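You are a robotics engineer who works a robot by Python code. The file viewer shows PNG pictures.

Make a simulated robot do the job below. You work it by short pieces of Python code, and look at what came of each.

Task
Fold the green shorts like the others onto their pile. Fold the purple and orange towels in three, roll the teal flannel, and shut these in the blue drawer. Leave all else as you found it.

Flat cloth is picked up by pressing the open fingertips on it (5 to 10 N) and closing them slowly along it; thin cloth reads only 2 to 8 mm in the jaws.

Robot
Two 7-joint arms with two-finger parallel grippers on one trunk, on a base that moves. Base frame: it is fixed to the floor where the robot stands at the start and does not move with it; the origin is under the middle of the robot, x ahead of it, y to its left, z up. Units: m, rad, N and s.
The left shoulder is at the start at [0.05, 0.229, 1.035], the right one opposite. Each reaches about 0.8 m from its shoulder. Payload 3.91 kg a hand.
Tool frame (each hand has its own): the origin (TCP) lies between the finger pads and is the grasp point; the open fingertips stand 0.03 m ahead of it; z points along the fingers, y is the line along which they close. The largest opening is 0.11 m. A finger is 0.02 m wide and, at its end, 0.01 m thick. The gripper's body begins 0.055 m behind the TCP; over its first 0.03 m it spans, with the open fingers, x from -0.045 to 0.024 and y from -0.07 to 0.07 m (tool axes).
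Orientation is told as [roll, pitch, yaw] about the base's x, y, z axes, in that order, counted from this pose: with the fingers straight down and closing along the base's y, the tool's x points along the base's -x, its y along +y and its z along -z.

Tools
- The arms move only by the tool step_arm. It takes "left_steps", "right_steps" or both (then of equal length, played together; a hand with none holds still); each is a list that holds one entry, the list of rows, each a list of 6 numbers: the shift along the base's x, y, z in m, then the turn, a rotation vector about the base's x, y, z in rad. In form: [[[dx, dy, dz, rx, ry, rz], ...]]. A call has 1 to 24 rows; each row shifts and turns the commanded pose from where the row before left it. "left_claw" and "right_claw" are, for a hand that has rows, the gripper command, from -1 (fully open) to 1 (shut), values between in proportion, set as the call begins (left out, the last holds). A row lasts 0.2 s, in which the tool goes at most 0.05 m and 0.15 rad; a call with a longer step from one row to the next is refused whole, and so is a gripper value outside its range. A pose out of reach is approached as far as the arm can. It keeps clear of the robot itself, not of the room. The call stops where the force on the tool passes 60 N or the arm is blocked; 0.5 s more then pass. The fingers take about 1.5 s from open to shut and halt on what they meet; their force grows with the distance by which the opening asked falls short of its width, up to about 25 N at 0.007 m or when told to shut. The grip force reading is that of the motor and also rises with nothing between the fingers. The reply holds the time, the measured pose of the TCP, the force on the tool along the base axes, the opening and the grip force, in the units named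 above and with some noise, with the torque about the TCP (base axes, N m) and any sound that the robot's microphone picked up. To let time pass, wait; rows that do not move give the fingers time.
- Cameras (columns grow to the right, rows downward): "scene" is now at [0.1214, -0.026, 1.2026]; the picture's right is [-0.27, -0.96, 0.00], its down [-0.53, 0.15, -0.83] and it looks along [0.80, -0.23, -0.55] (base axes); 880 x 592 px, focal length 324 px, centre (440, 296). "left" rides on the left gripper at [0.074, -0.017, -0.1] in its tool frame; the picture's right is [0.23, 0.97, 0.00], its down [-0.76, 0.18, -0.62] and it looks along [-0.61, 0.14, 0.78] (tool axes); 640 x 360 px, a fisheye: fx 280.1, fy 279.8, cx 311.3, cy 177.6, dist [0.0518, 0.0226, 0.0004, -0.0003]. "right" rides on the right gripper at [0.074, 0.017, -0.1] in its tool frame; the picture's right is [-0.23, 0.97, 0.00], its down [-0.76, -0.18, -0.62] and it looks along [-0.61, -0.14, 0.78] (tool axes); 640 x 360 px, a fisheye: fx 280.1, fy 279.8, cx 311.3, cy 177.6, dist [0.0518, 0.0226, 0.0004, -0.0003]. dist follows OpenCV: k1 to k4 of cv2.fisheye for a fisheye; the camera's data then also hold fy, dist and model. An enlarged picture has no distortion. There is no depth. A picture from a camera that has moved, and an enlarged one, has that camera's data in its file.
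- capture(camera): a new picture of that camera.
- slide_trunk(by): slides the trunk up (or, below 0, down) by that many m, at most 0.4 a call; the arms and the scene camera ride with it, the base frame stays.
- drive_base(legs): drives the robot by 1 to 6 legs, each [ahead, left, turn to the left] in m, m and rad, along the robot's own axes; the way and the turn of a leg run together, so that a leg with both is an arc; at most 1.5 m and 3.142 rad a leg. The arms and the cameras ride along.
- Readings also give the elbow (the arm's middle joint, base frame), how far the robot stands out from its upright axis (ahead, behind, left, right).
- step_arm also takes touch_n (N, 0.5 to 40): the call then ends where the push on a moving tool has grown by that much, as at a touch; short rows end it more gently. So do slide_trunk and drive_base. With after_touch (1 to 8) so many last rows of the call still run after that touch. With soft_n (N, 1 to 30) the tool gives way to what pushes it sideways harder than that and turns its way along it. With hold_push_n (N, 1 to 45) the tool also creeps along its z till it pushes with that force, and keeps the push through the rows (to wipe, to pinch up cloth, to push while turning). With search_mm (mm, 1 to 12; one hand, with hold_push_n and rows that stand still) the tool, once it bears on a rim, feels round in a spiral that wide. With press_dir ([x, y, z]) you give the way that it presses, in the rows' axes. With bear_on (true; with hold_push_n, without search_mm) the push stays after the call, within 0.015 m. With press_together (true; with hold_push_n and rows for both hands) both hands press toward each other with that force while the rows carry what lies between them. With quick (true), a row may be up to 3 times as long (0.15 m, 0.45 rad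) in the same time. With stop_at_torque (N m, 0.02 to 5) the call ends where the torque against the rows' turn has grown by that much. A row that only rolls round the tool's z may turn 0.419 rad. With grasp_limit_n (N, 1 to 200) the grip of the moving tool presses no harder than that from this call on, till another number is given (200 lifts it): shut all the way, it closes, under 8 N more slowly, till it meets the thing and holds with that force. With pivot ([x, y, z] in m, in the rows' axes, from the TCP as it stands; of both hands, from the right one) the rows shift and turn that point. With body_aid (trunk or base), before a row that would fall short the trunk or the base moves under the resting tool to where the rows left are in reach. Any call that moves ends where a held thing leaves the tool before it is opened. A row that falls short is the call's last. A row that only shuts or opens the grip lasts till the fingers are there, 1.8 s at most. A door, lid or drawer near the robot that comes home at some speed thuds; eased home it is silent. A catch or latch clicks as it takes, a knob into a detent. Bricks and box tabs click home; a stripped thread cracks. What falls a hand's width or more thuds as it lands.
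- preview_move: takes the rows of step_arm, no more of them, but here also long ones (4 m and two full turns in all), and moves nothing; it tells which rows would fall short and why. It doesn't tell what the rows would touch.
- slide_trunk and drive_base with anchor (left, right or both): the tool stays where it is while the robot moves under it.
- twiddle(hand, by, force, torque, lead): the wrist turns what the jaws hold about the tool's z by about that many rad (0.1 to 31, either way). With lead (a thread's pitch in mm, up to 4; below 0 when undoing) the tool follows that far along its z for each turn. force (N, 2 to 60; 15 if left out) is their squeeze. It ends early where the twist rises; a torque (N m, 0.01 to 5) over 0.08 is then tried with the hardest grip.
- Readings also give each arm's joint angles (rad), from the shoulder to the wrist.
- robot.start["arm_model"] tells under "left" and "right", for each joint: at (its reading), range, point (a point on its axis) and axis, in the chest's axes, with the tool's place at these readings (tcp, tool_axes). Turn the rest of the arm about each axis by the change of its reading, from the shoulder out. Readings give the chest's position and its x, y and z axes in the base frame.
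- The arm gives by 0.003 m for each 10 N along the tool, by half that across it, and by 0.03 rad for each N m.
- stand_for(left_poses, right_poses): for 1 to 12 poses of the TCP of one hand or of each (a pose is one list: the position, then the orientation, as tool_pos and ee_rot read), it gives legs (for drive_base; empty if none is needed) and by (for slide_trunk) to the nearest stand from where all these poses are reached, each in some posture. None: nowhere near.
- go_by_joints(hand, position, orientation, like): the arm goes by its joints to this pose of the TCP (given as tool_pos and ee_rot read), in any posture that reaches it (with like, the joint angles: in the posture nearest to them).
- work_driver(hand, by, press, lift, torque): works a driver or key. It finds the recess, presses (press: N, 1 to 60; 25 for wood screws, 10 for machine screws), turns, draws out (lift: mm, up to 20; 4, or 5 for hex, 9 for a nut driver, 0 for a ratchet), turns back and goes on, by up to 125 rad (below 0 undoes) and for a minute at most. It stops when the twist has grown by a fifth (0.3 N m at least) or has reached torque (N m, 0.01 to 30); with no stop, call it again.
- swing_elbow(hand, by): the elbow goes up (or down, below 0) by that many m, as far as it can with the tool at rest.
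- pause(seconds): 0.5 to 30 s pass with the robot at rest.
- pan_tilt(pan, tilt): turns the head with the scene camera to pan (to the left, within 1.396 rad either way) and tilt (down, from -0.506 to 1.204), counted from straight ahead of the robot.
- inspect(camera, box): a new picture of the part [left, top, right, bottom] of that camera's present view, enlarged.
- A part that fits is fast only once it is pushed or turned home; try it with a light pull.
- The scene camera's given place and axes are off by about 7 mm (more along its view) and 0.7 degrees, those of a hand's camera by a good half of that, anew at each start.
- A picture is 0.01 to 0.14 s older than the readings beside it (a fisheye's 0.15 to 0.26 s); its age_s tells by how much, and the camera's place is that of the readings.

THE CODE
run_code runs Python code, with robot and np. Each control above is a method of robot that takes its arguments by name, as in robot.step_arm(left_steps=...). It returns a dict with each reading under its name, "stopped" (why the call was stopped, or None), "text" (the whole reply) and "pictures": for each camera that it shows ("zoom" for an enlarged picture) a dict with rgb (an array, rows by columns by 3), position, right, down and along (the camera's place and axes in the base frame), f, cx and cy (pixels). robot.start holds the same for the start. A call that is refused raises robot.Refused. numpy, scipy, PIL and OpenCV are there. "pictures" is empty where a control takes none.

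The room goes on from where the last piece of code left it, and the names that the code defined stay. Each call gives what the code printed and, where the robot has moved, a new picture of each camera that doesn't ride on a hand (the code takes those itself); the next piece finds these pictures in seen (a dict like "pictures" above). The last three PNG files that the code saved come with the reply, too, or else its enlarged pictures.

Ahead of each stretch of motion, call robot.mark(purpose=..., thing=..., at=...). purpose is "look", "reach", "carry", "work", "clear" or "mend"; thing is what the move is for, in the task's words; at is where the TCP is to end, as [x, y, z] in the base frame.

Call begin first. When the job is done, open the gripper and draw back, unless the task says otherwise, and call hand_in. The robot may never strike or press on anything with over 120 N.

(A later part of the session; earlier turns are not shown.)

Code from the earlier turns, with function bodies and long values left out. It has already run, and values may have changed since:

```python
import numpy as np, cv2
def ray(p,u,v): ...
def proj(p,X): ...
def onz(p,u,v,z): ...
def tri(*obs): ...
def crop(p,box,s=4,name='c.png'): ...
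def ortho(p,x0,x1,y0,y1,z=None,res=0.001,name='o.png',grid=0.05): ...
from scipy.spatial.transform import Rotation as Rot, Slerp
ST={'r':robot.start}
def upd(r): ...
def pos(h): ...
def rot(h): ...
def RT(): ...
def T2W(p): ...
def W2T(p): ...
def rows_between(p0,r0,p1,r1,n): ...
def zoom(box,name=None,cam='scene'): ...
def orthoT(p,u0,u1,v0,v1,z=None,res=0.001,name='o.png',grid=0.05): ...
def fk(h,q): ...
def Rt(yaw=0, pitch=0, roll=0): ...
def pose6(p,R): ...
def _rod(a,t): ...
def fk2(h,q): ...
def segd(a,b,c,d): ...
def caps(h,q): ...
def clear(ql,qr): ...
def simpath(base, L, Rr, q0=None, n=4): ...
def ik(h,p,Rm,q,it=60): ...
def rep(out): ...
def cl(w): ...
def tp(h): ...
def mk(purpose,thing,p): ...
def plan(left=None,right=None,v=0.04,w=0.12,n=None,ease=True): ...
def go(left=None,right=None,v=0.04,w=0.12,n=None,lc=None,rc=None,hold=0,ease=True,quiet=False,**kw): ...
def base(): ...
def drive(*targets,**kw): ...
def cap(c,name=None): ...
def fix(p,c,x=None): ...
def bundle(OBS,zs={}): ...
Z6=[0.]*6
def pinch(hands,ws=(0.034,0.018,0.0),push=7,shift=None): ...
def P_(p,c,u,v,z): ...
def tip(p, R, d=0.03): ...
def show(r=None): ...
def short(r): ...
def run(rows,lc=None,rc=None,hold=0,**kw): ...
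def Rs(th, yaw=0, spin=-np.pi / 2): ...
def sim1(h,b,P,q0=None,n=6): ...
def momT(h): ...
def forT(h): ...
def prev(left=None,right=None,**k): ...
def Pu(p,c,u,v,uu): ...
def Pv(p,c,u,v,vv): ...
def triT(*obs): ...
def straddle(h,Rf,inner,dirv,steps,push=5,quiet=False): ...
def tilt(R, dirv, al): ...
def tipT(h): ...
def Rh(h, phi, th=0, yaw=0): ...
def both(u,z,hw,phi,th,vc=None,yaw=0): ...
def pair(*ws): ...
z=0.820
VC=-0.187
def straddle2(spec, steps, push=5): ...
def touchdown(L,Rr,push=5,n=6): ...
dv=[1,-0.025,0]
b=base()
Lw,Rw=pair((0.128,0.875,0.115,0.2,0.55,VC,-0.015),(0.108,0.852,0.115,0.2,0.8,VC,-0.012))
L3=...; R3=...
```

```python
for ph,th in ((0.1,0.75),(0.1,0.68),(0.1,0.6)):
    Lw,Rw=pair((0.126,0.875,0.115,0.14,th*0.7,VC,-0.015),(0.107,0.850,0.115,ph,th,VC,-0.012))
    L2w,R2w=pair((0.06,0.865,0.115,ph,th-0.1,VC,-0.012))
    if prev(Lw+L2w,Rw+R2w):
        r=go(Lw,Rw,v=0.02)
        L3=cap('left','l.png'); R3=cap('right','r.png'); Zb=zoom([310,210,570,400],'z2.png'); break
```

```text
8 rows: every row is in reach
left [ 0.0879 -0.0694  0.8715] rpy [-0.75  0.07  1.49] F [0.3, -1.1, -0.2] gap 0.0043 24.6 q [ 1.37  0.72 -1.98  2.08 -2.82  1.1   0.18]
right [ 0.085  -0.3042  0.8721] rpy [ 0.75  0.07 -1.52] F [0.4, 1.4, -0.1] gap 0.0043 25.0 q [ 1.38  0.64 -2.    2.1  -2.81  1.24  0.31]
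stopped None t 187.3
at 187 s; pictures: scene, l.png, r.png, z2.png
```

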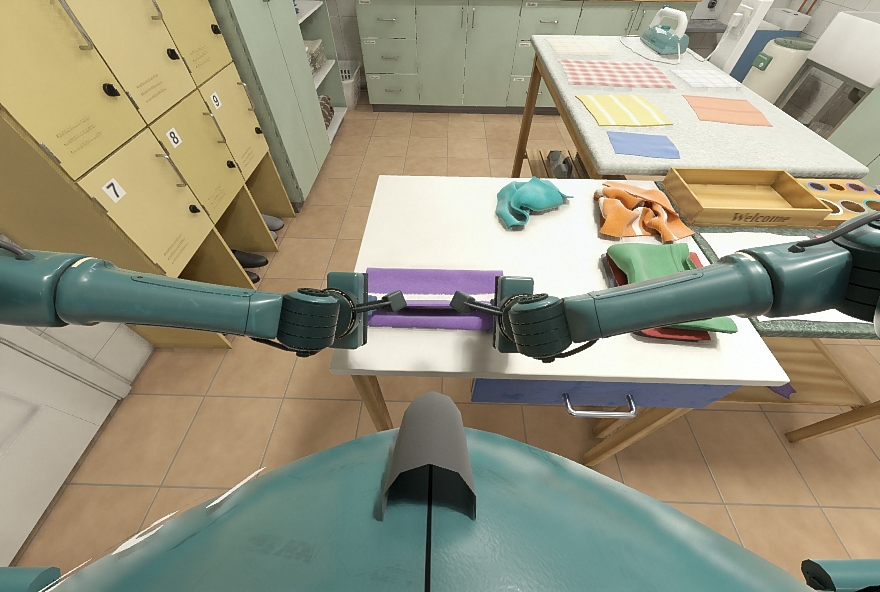

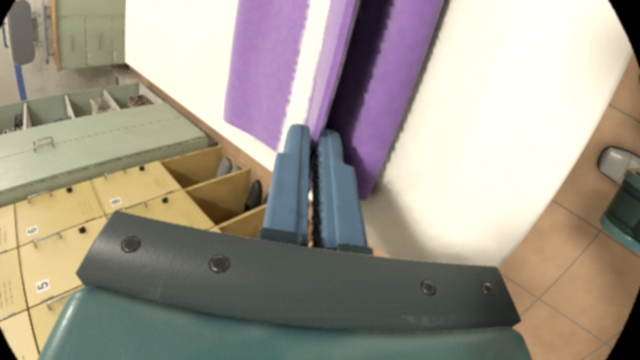

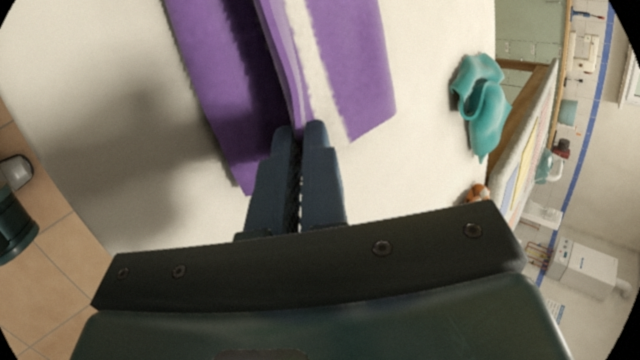

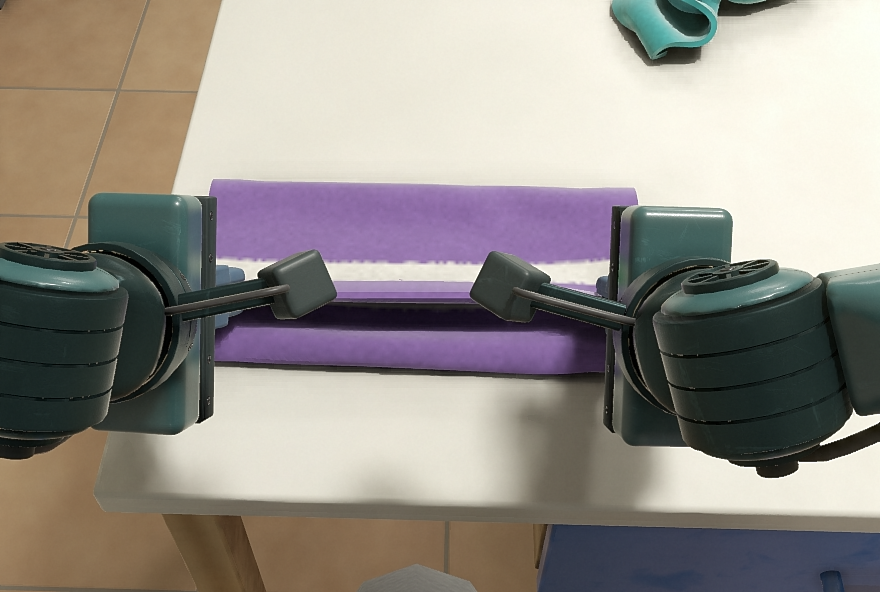

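```python
print('stripe1',P_(Zb,'scene',400,272,0.838),'Afold',P_(Zb,'scene',400,368,0.824),'Bfold',P_(Zb,'scene',400,183,0.836))
mk('clear','purple towel',[0.06,-0.187,0.95])
r=go(*pair((0.107,0.856,0.115,0.1,0.73,VC,-0.012)),n=2,hold=1,lc=cl(0.03),rc=cl(0.03),quiet=True)
r=go(*pair((0.06,0.862,0.115,0.1,0.62,VC,-0.012),(0.05,0.90,0.14,0.1,0.35,VC,0),(0.07,0.94,0.18,0.1,0.1,VC,0)),v=0.03)
L3=cap('left','l.png'); R3=cap('right','r.png'); Zb=zoom([330,230,540,370],'z2.png')
```

```text
stripe1 [ 0.1343 -0.1752  0.838 ] Afold [ 0.0736 -0.1779  0.824 ] Bfold [ 0.211  -0.1715  0.836 ]
left [ 0.0666 -0.0043  0.9706] rpy [-0.1   0.1   1.56] F [0.5, 0.0, 0.6] gap 0.0302 0.1 q [ 1.74  0.87 -1.87  1.95 -1.57  1.24 -0.54]
right [ 0.0676 -0.3699  0.9697] rpy [ 0.1   0.11 -1.56] F [0.0, 0.3, 0.0] gap 0.0304 0.1 q [ 1.71  0.87 -1.84  2.   -1.6   1.25 -0.41]
stopped None t 190.5
at 190 s; pictures: scene, l.png, r.png, z2.png
```

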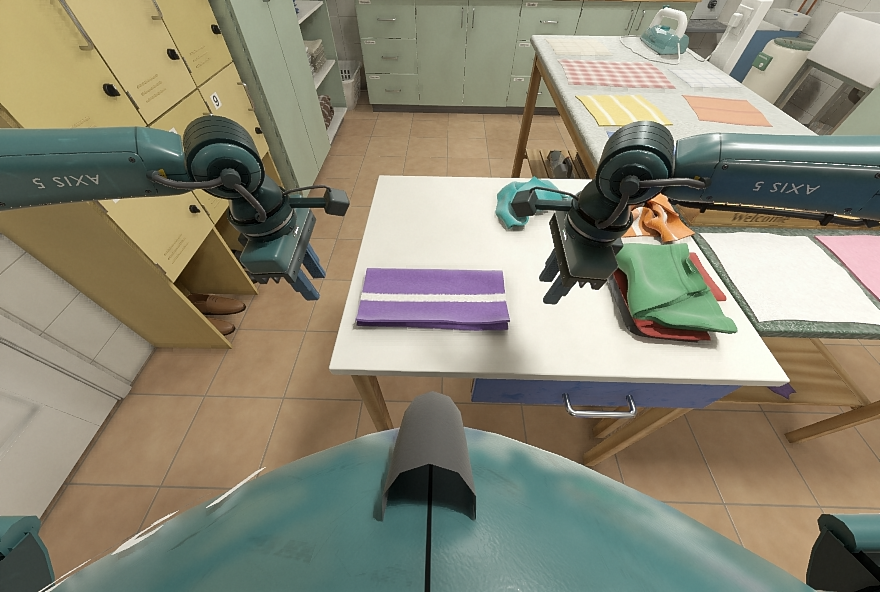

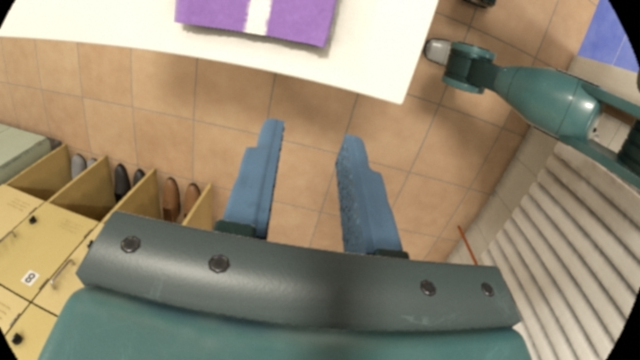

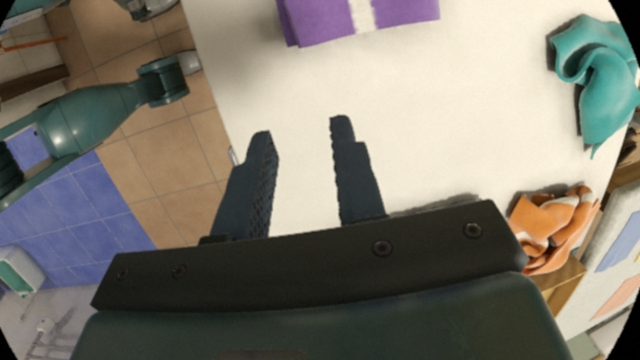

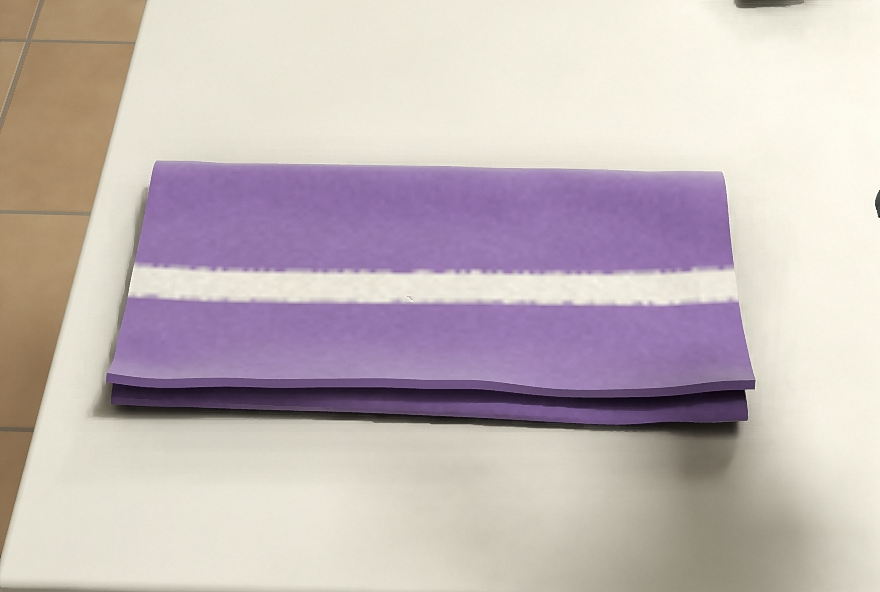

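```python
mk('carry','purple towel',[0.16,-0.105,0.86])
Lw=[tip([0.142,-0.187,0.862],Rt(0.0))]
L2w=[tip([0.142,-0.187,0.828],Rt(0.0)),tip([0.15,-0.16,0.828],Rt(0.8)),tip([0.16,-0.105,0.828],Rt(np.pi/2))]
if prev(Lw+L2w,None):
    r=go(Lw,None,lc=-1.0,v=0.04,w=0.14,quiet=True)
    r=go([tip([0.142,-0.187,0.82],Rt(0.0))],None,n=9,ease=False,touch_n=2.5)
    zt=tipT('left')[2]; print(zt)
    r=go([tip([0.15,-0.165,zt],Rt(0.8)),tip([0.16,-0.105,zt],Rt(np.pi/2))],None,v=0.015,w=0.1,hold_push_n=4)
    L3=cap('left','l.png'); Zb=zoom([310,200,540,400],'z2.png')
```

```text
30 rows: every row is in reach
left [ 0.1417 -0.1872  0.8612] rpy [0. 0. 0.] F [0.5, 0.4, 2.6] gap 0.1099 0.0 q [ 1.46  0.11 -1.87  1.18 -1.55  1.24 -2.1 ]
right [ 0.0667 -0.3698  0.9695] rpy [ 0.1   0.11 -1.56] F [0.0, 0.1, 0.0] gap 0.0304 0.0 q [ 1.71  0.87 -1.84  2.   -1.6   1.25 -0.4 ]
stopped stopped in row 9 (left hand): the force on the tool changed by as much as was asked; the commanded pose now lies on the row's line, as far along as the tool got t 195.9
0.8311999999999999
left [ 0.1604 -0.1058  0.8606] rpy [-0.01  0.    1.57] F [-0.3, -1.1, 3.8] gap 0.1099 0.1 q [ 1.47  0.3  -1.87  1.24 -1.56  1.22 -0.66]
right [ 0.0668 -0.3699  0.9696] rpy [ 0.1   0.11 -1.56] F [0.0, 0.1, -0.1] gap 0.0304 0.0 q [ 1.71  0.87 -1.84  2.   -1.6   1.25 -0.4 ]
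stopped None t 199.9
at 200 s; pictures: scene, l.png, z2.png
```

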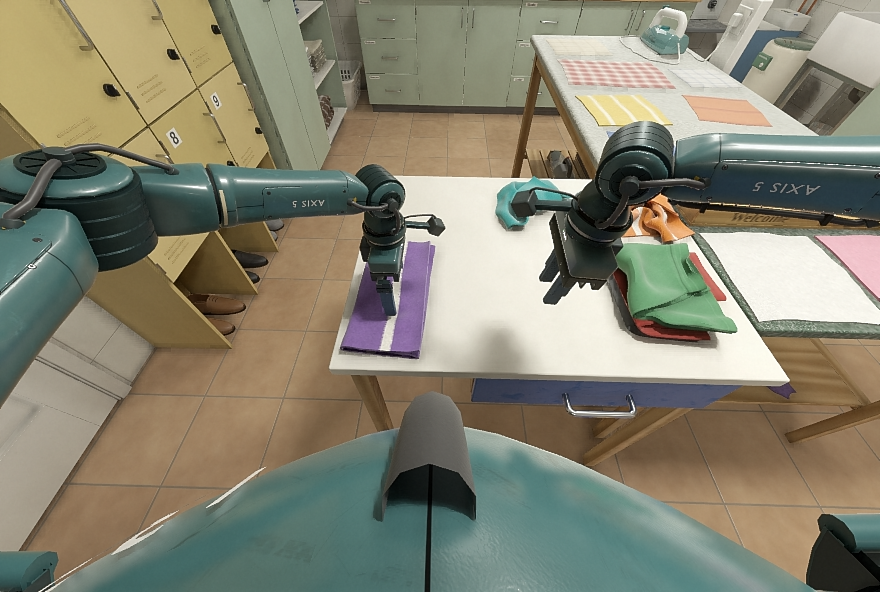

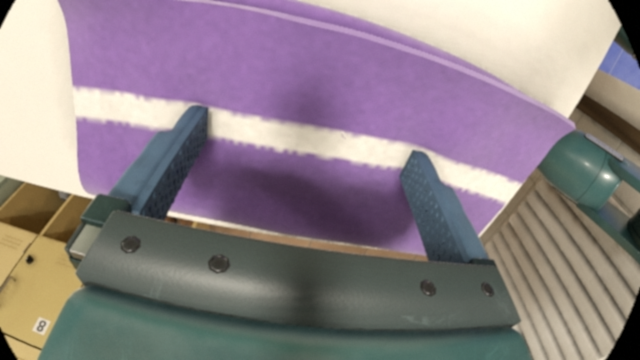

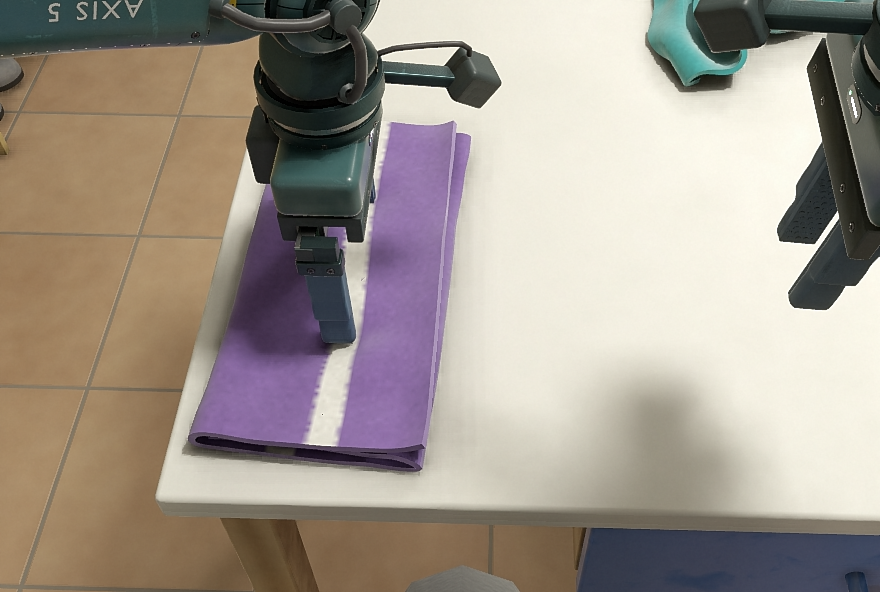

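```python
mk('clear','purple towel',[0.08,0.02,1.05])
r=go([tip([0.155,-0.10,0.88],Rt(np.pi/2)),tip([0.06,0.03,1.02],Rh('left',0.5))],[tip([0.06,-0.39,0.97],Rh('right',0.1,0.1)),tip([0.04,-0.36,1.04],Rh('right',0.1,0.2))],v=0.045,quiet=True,lc=cl(0.045))
mk('reach','orange towel',[0.33,-0.57,0.86])
drive((-0.235,-0.37,0.0)); show()
S5=cap('scene')
c=proj(fix(S5,'scene'),T2W([0.43,-0.66,0.83])); print(c)
Zo=zoom([c[0]-75,c[1]-52,c[0]+75,c[1]+52],'z1.png')
orthoT(fix(Zo,'scene'),0.26,0.62,-0.84,-0.48,z=0.825,res=0.0005,name='o.png');
R3=cap('right','r.png')
```

```text
base [-0.2355 -0.3695  0.001   1.1882] None 204.3
left [ 0.1975 -0.1274  1.0454] rpy [-0.    0.5   1.54] F [0.4, 0.6, 0.2] gap 0.0452 0.1 q [ 1.64  1.15 -1.58  1.83 -1.13  1.32 -0.96]
right [ 0.1581 -0.5347  1.0694] rpy [ 0.2   0.1  -1.58] F [0.3, 0.2, 0.0] gap 0.0304 0.2 q [ 1.89  0.92 -1.7   2.17 -1.5   1.42 -0.29]
stopped None t 204.3
[565.2731 242.2646]
at 204 s; pictures: scene, z1.png, o.png, r.png
```

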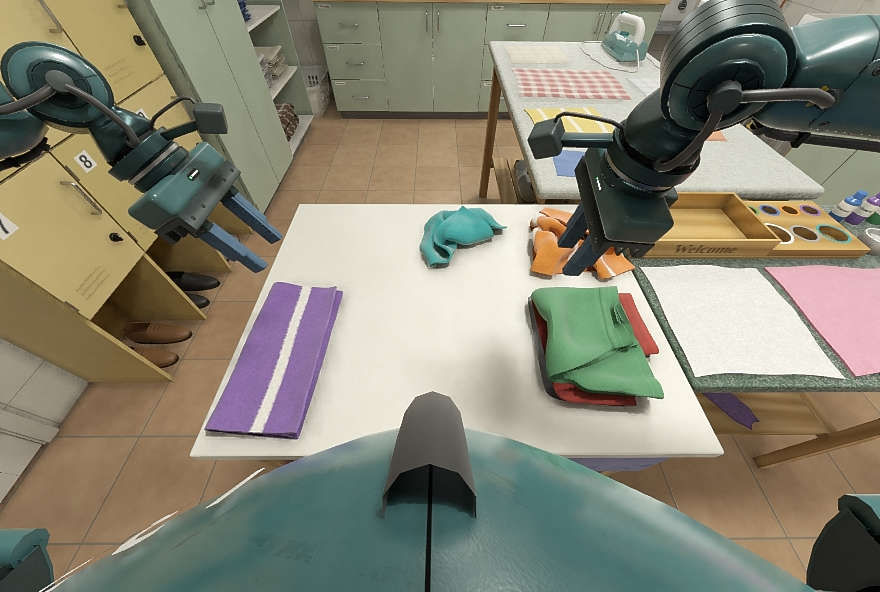

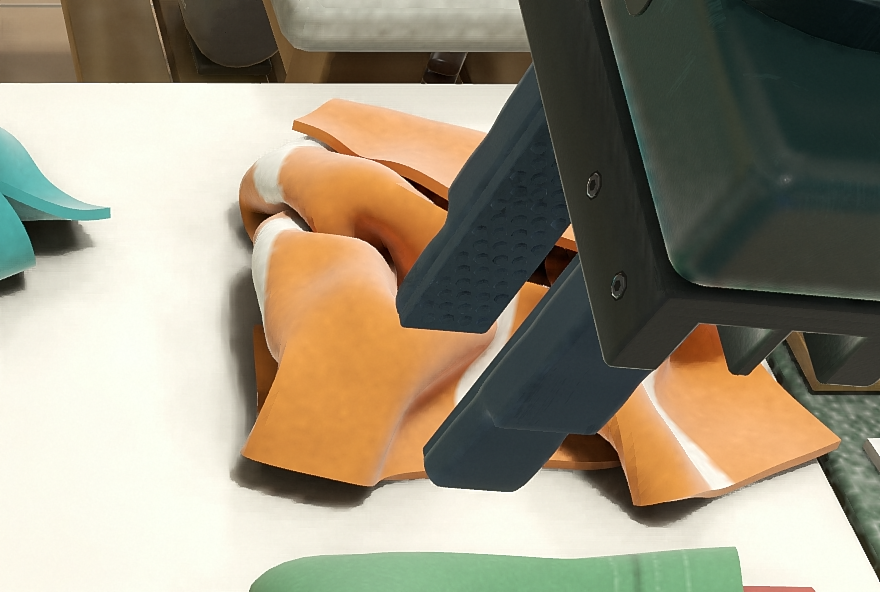

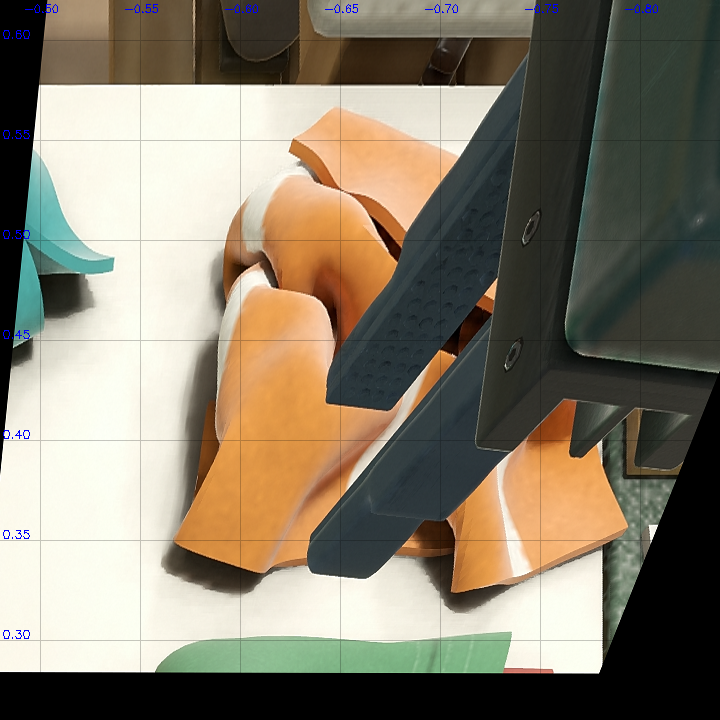

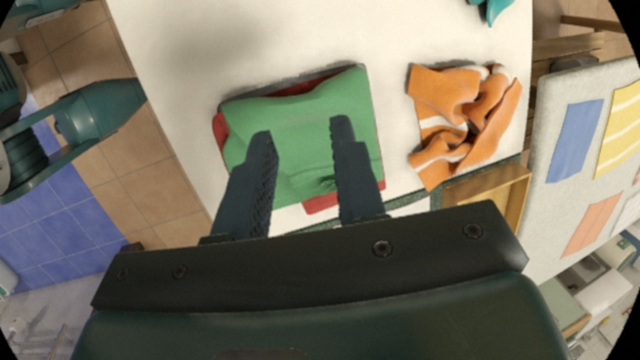

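```python
Zr=zoom([390,40,530,200],'z2.png',cam='right')
for nm,q in dict(O1=(243,455),e1=(373,487),e2=(278,361),O3=(294,122)).items():
    print(nm,[ (z_,proj(fix(Zr,'right'),onz(fix(Zo,'scene'),*q,z_)).round()) for z_ in (0.82,0.835,0.85,0.865)])
```

```text
O1 [(0.82, array([105., 169.])), (0.835, array([ 91., 169.])), (0.85, array([ 75., 169.])), (0.865, array([ 57., 168.]))]
e1 [(0.82, array([ 75., 288.])), (0.835, array([ 60., 289.])), (0.85, array([ 45., 291.])), (0.865, array([ 28., 292.]))]
e2 [(0.82, array([219., 190.])), (0.835, array([206., 190.])), (0.85, array([193., 190.])), (0.865, array([178., 190.]))]
O3 [(0.82, array([533., 173.])), (0.835, array([525., 172.])), (0.85, array([517., 172.])), (0.865, array([509., 172.]))]
at 204 s; pictures: z2.png
```

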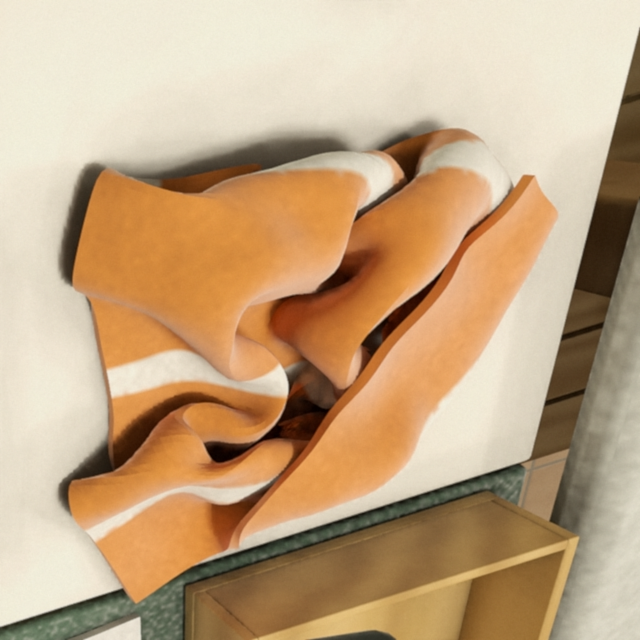

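```python
Zo2=zoom([600,180,720,290],'z1.png')
print('O2',triT((Zo,'scene',840,439),(Zr,'right',137,601)))
print('near edge pt',triT((Zo,'scene',720,490),(Zr,'right',90,535)))
for z_ in (0.80,0.81,0.82): print(z_,'white cloth corner',P_(Zr,'right',140,617,z_),P_(Zo,'scene',866,440,z_))
for z_ in (0.82,0.86,0.88,0.90): print(z_,'box',P_(Zr,'right',188,587,z_),P_(Zr,'right',490,492,z_),P_(Zr,'right',577,540,z_))
print('right edge',P_(Zr,'right',200,562,0.822),P_(Zr,'right',235,545,0.83))
```

```text
O2 (array([ 0.3614, -0.7982,  0.8214]), array([0.0011, 0.0011]))
near edge pt (array([ 0.338 , -0.746 ,  0.8188]), array([0.0016, 0.0016]))
0.8 white cloth corner [ 0.3756 -0.832   0.8   ] [ 0.3804 -0.825   0.8   ]
0.81 white cloth corner [ 0.3699 -0.8226  0.81  ] [ 0.3709 -0.8163  0.81  ]
0.82 white cloth corner [ 0.3643 -0.8131  0.82  ] [ 0.3614 -0.8076  0.82  ]
0.82 box [ 0.3928 -0.8028  0.82  ] [ 0.5718 -0.8048  0.82  ] [ 0.6389 -0.8627  0.82  ]
0.86 box [ 0.3671 -0.766   0.86  ] [ 0.5263 -0.7678  0.86  ] [ 0.586  -0.8193  0.86  ]
0.88 box [ 0.3543 -0.7476  0.88  ] [ 0.5036 -0.7493  0.88  ] [ 0.5595 -0.7976  0.88  ]
0.9 box [ 0.3415 -0.7293  0.9   ] [ 0.4808 -0.7308  0.9   ] [ 0.533  -0.7759  0.9   ]
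right edge [ 0.3982 -0.7863  0.822 ] [ 0.4125 -0.7755  0.83  ]
at 204 s; pictures: z1.png
```

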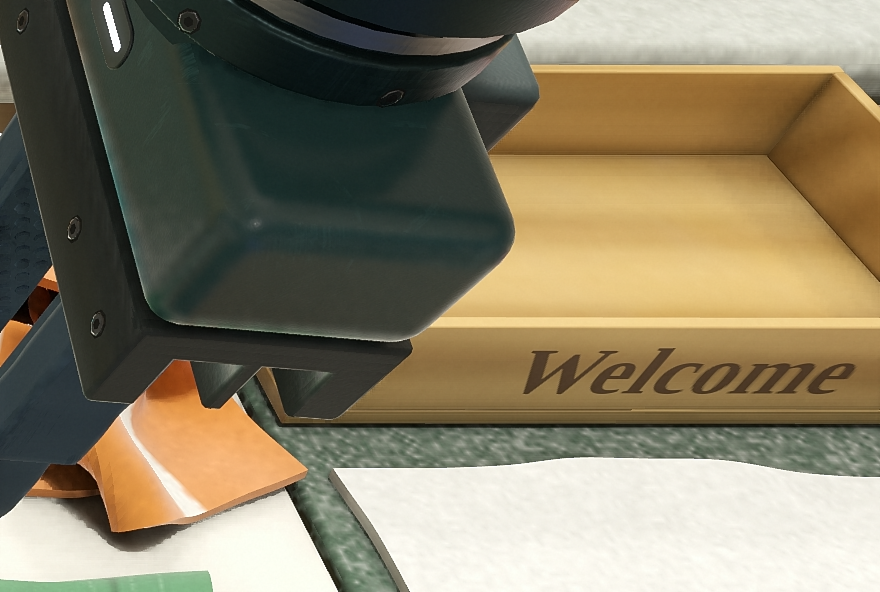

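```python
mk('reach','orange towel',[0.361,-0.78,0.85])
Rg=Rt(-np.pi+0.001); dv=[0,-1,0]
Rw=[tip([0.29,-0.70,0.98],Rt(-2.4)),tip([0.359,-0.780,0.862],tilt(Rg,dv,0.06))]
if prev(None,Rw):
    r=go(None,Rw,rc=cl(0.044),v=0.04,w=0.14)
    R3=cap('right','r.png'); Zo2=zoom([580,200,700,310],'z1.png')
```

```text
16 rows: every row is in reach
left [ 0.1981 -0.1284  1.0451] rpy [-0.    0.5   1.54] F [0.2, 0.4, 0.5] gap 0.0452 0.0 q [ 1.64  1.15 -1.58  1.83 -1.13  1.32 -0.96]
right [ 0.3596 -0.7827  0.8919] rpy [-0.06 -0.   -3.14] F [0.0, 0.0, 0.2] gap 0.0444 0.0 q [ 1.44  0.65 -1.78  0.64 -1.34  1.33 -0.04]
stopped None t 207.4
at 207 s; pictures: scene, r.png, z1.png
```

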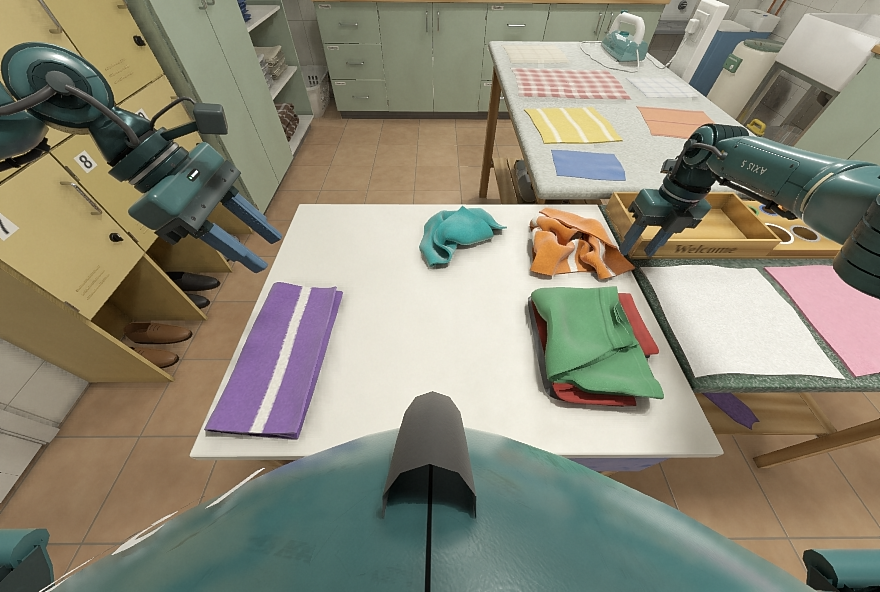

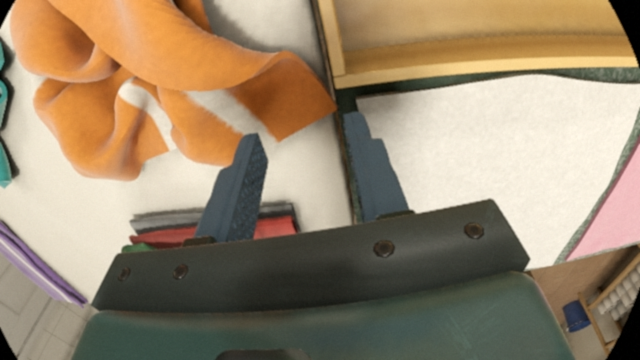

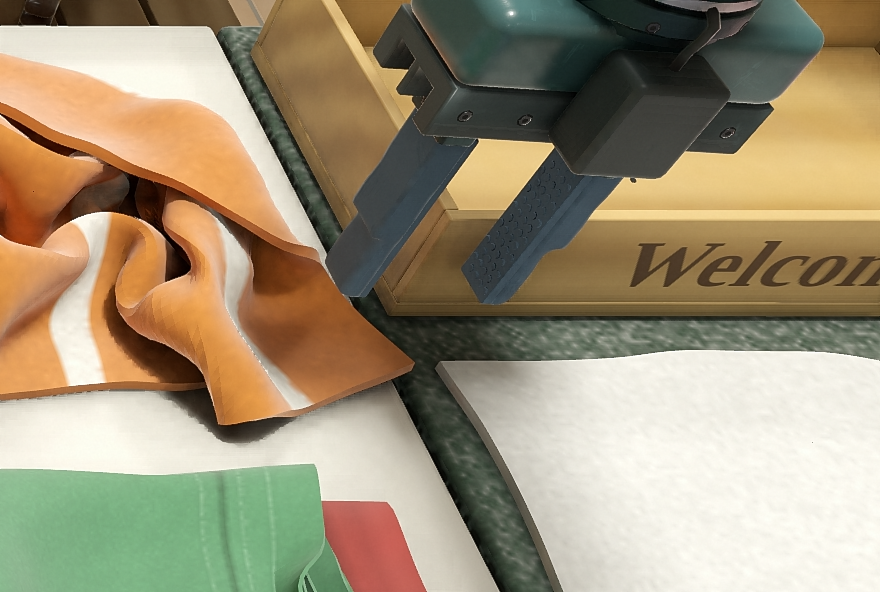

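```python
O2,e=triT((R3,'right',337,108),(Zo2,'scene',413,366)); Wc,e2=triT((R3,'right',356,99),(Zo2,'scene',437,363)); print(O2,e,Wc,e2)
c=np.array([O2[0]-0.001,O2[1]-0.003+0.022,0]); print('outer face of outer finger',c[1]-0.032)
r=go(None,[tip(c+[0,0,0.834],tilt(Rg,dv,0.07))],v=0.02,n=3,quiet=True)
touchdown(None,[tip(c+[0,0,0.812],tilt(Rg,dv,0.07))],push=4)
R3=cap('right','r0.png')
straddle2({'right':(Rg,dv)},[(0.035,0.09,0.035),(0.025,0.12,0.025),(0.016,0.16,0.016),(0.007,0.18,0.0)],push=4)
R3=cap('right','r.png'); Zo2=zoom([580,200,700,310],'z1.png')
```

```text
[ 0.3558 -0.7982  0.8227] [0.0034 0.0034] [ 0.3595 -0.811   0.8207] [0.0039 0.0039]
outer face of outer finger -0.8112022450039633
right [ 0.3549 -0.7789  0.8213] [-0.5363  0.2289  3.8   ] [-0.1086  0.0557  0.    ]
[('right', 0.0354, 1.0, np.float64(0.8212), 4.5)] None
[('right', 0.0255, 0.1, np.float64(0.8196), 0.1)] None
[('right', 0.0157, 1.3, np.float64(0.8191), 3.2)] None
[('right', 0.0043, 24.8, np.float64(0.8185), 4.1)] None
at 215 s; pictures: scene, r0.png, r.png, z1.png
```

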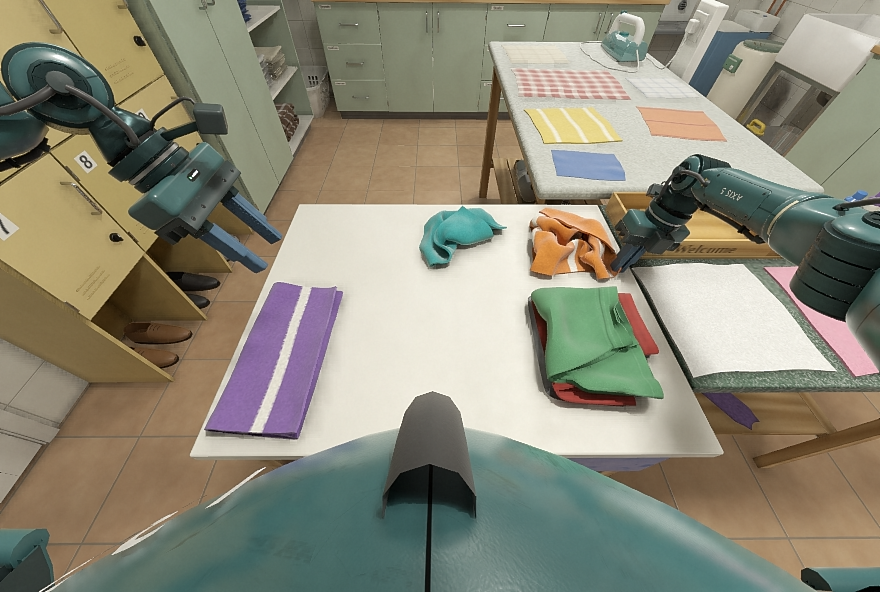

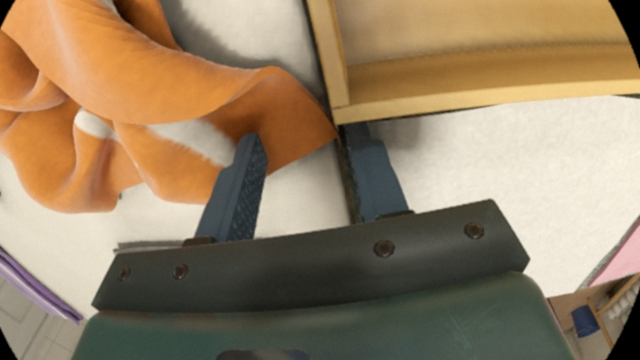

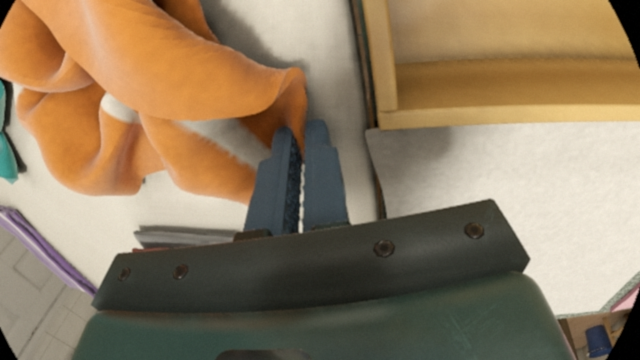

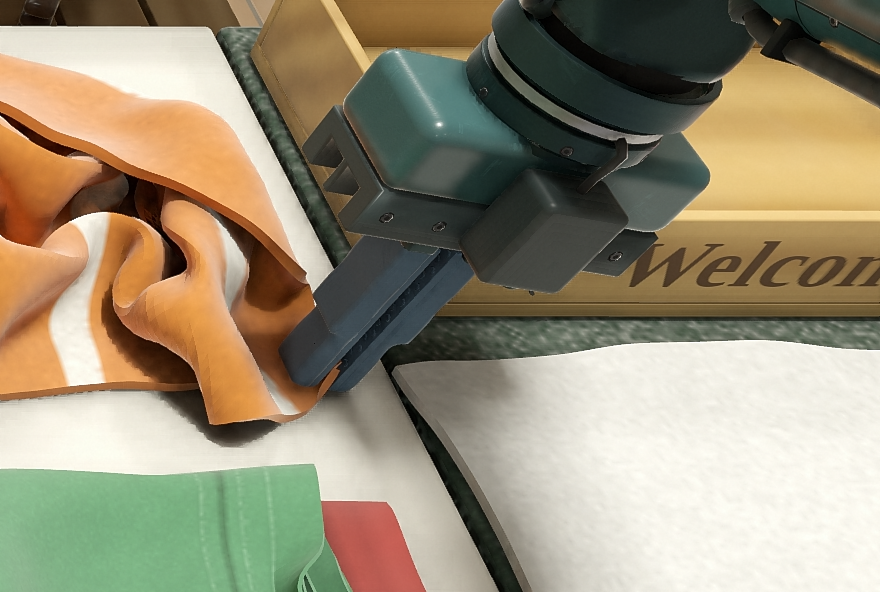

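```python
mk('work','orange towel',[0.22,-0.44,1.34])
Rw=[tip([0.365,-0.745,0.90],Rs(0.05,0,-np.pi+0.01)),tip([0.40,-0.68,1.14],Rs(0.5,0,-3.0)),tip([0.38,-0.65,1.39],Rs(0.95,0,-2.7)),tip([0.27,-0.46,1.39],Rs(0.8,0.1,-2.4)),tip([0.22,-0.44,1.33],Rh('right',0.3,0.4,-0.6))]
l0=(tp('left'),rot('left')); l1=tip([0.19,-0.26,1.08],Rh('left',1.4))
Lw=[l0,l0,l0,((l0[0]+l1[0])/2,Rh('left',0.95)),l1]
if prev(Lw,Rw):
    r=go(Lw,Rw,v=0.042,hold=3)
    L3=cap('left','l.png'); Zb=zoom([380,100,600,320],'z2.png')
```

```text
27 rows: every row is in reach
left [ 0.1902 -0.2305  1.0846] rpy [0.01 1.4  1.58] F [0.4, 1.1, 0.4] gap 0.0452 0.1 q [ 1.22  1.14 -1.37  1.86 -0.34  0.87 -1.52]
right [ 0.2068 -0.4409  1.3549] rpy [ 0.42  0.27 -2.06] F [-0.1, -0.3, -0.6] gap 0.0041 24.9 q [ 2.35  0.4  -1.49  1.48 -1.31  1.75  0.1 ]
stopped None t 221.3
at 222 s; pictures: scene, l.png, z2.png
```

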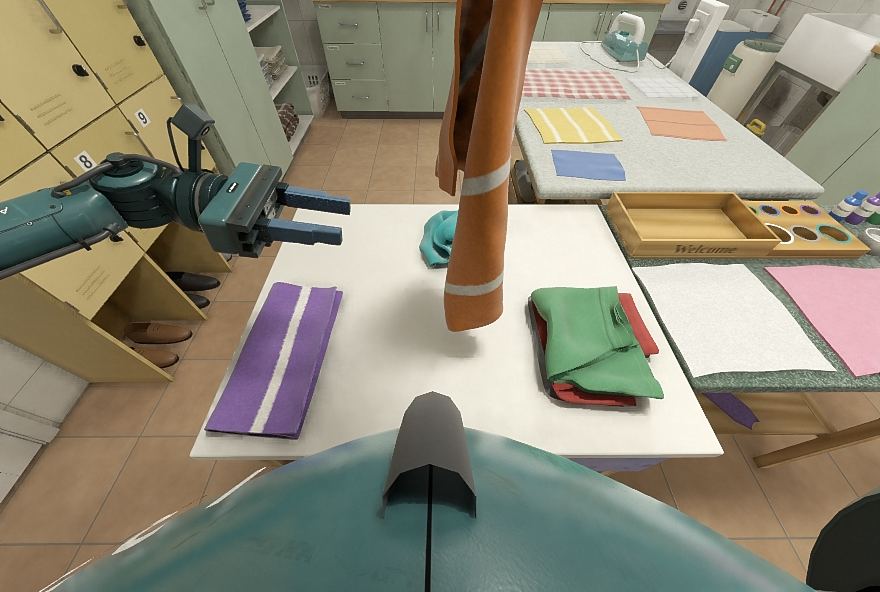

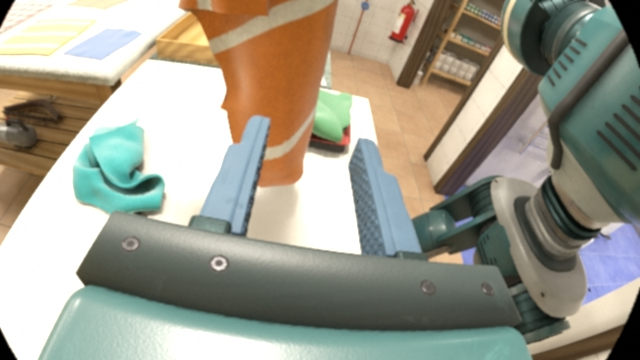

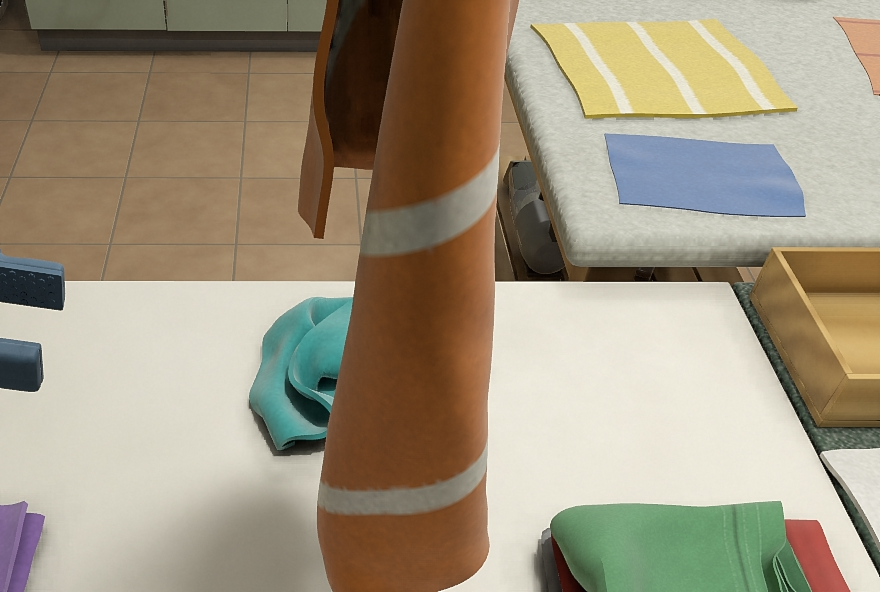

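```python
Zl=zoom([160,0,360,130],'z3.png',cam='left'); Zb=zoom([410,110,530,230],'z2.png')
print(triT((L3,'left',268,14),(seen['scene'],'scene',452,195)),triT((L3,'left',180,6),(seen['scene'],'scene',455,168)))
R3=cap('right','r.png')
```

```text
(array([ 0.2359, -0.3905,  1.0947]), array([0.0081, 0.0081])) (array([ 0.3174, -0.3968,  1.0867]), array([0.0102, 0.0102]))
at 225 s; pictures: z3.png, z2.png, r.png
```

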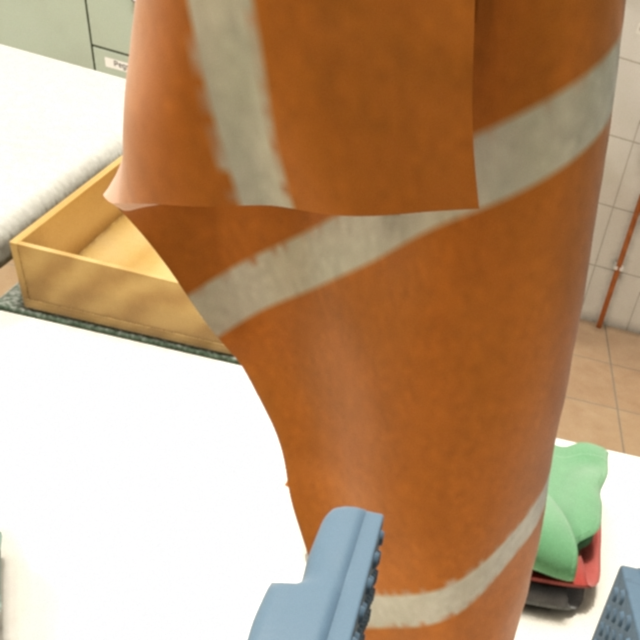

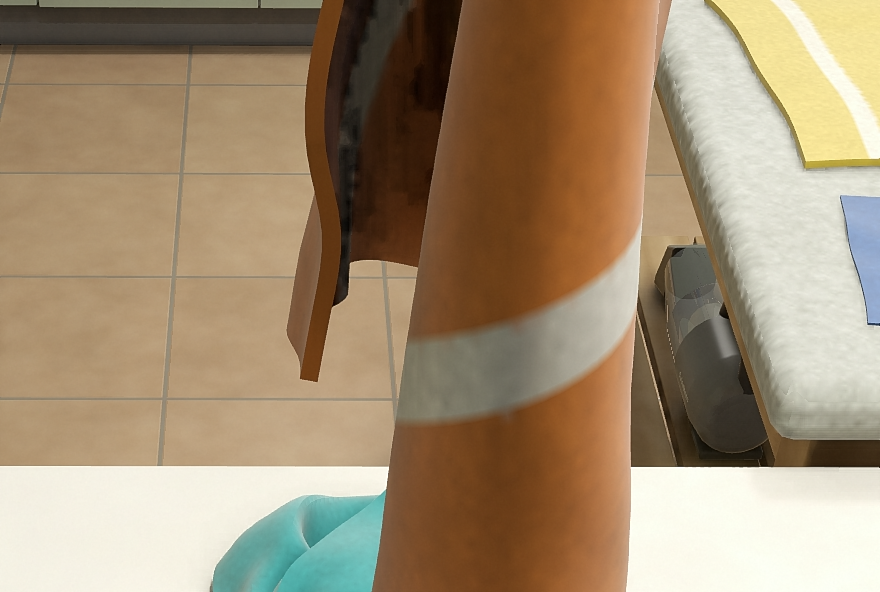

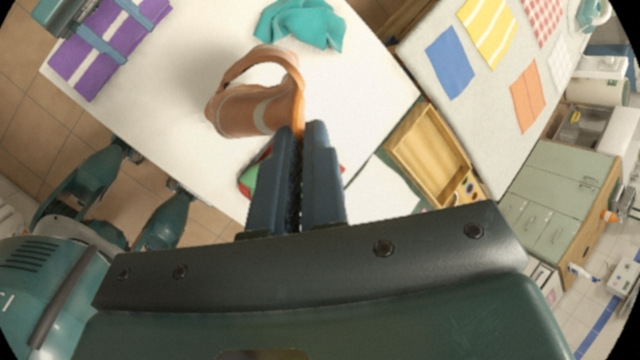

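```python
K1,e=triT((Zl,'left',478,207),(Zb,'scene',300,380)); print(K1,e,np.linalg.norm(K1-tipT('right')))
mk('reach','orange towel',[0.19,-0.37,1.11])
Rr=Rh('right',0.3,0.4,-0.6)*Rot.from_euler('z',-0.85)
Rw=[tip([0.22,-0.44,1.33],Rr)]; Lw=[tip([0.16,-0.32,1.11],Rh('left',1.4,0,0.7))]
print((RT().inv()*Rr).as_euler('xyz'))
if prev(Lw,Rw):
    r=go(Lw,Rw,w=0.08,lc=cl(0.032),hold=4)
    L3=cap('left','l.png'); R3=cap('right','r.png'); Zb=zoom([390,110,530,250],'z2.png')
```

```text
[ 0.2092 -0.3751  1.1117] [0.0018 0.0018] 0.22664334228795346
[ 0.0596  0.4918 -2.9446]
10 rows: left hand would fall short: row 9, 10 (row 9: joint 4 at its end (1 is at the shoulder); short by 0.004 m and 0.035 rad; the last pose is in reach with the trunk moved by 0.05 m; with body_aid the robot looks for a place from which the rows are in reach)
at 226 s; pictures: scene
```

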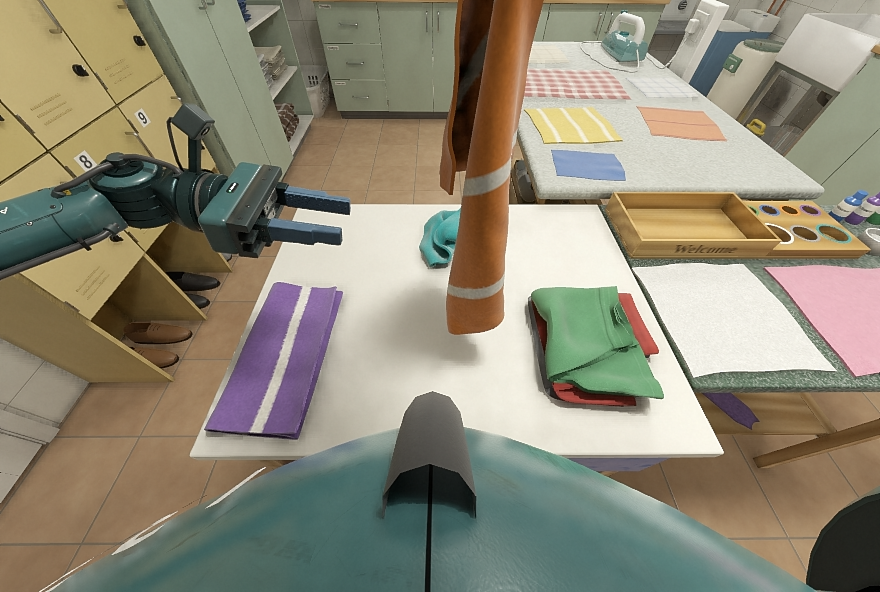

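```python
Rr=Rh('right',0.3,0.4,-0.6)*Rot.from_euler('z',-1.05)
Rw=[tip([0.24,-0.44,1.335],Rr)]; Lw=[tip([0.245,-0.32,1.12],Rh('left',1.4,0,0.5))]
if prev(Lw,Rw):
    r=go(Lw,Rw,w=0.08,lc=cl(0.032),hold=4)
    L3=cap('left','l.png'); R3=cap('right','r.png'); Zb=zoom([390,90,530,230],'z2.png')
```

```text
11 rows: every row is in reach
left [ 0.2311 -0.2938  1.125 ] rpy [0.   1.4  2.07] F [0.5, 0.7, 0.4] gap 0.0322 0.0 q [ 1.68  1.05 -1.82  2.12 -0.64  0.02 -0.97]
right [ 0.2251 -0.4411  1.362 ] rpy [-0.04  0.49  3.12] F [0.1, -0.2, -0.7] gap 0.0041 25.3 q [ 2.39  0.38 -1.59  1.4  -1.27  1.7   1.07]
stopped None t 232.4
at 233 s; pictures: scene, l.png, r.png, z2.png
```

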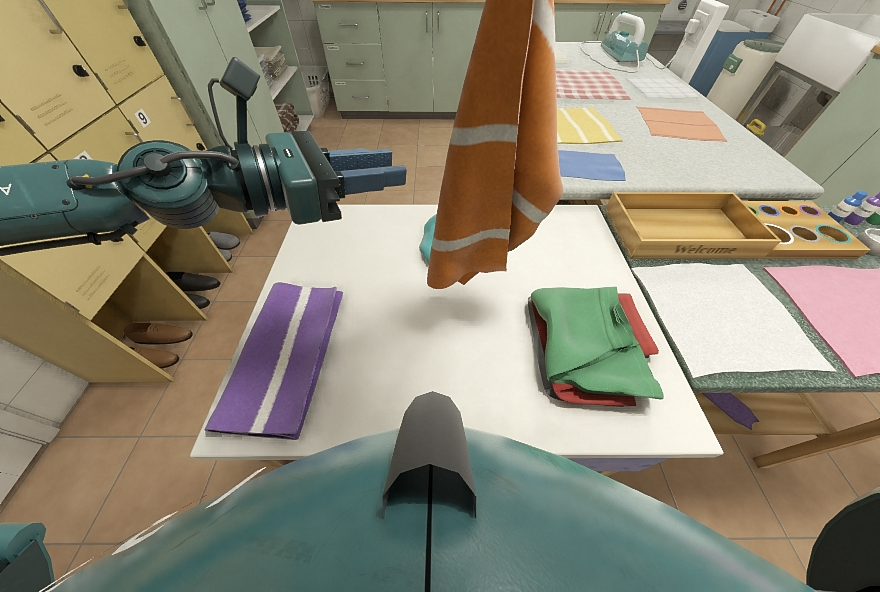

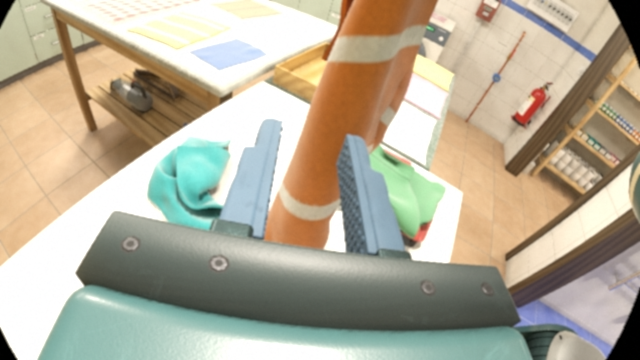

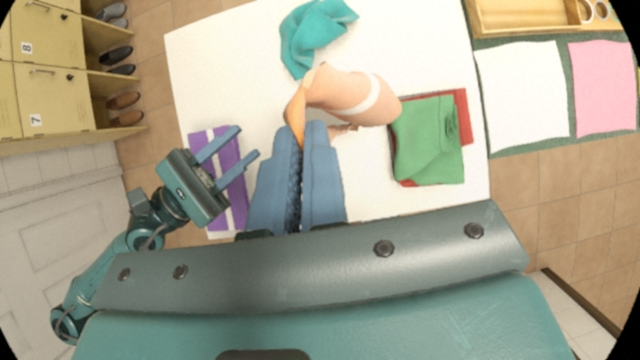

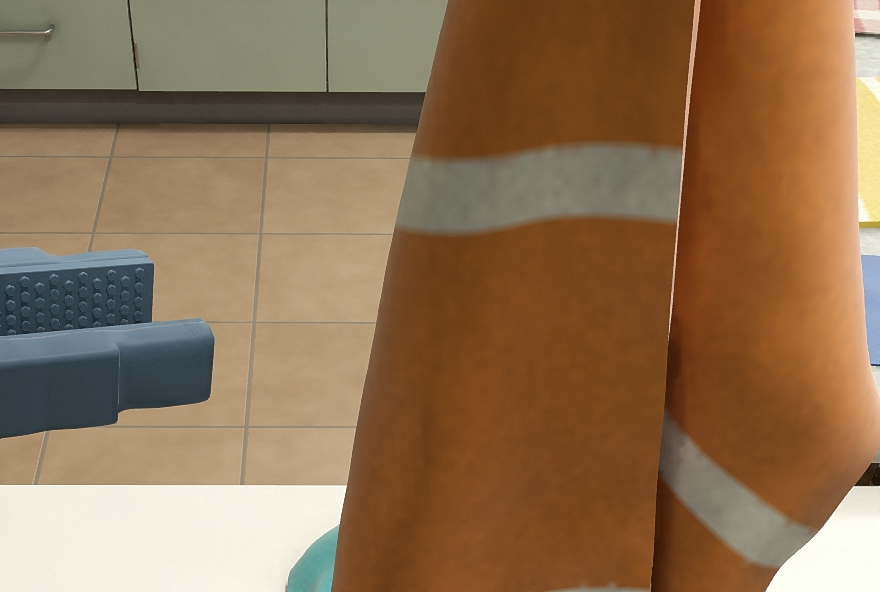

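```python
Zl=zoom([280,0,400,110],'z3.png',cam='left'); Zr=zoom([260,40,410,160],'z2.png',cam='right')
```

```text
at 236 s; pictures: z3.png, z2.png
```

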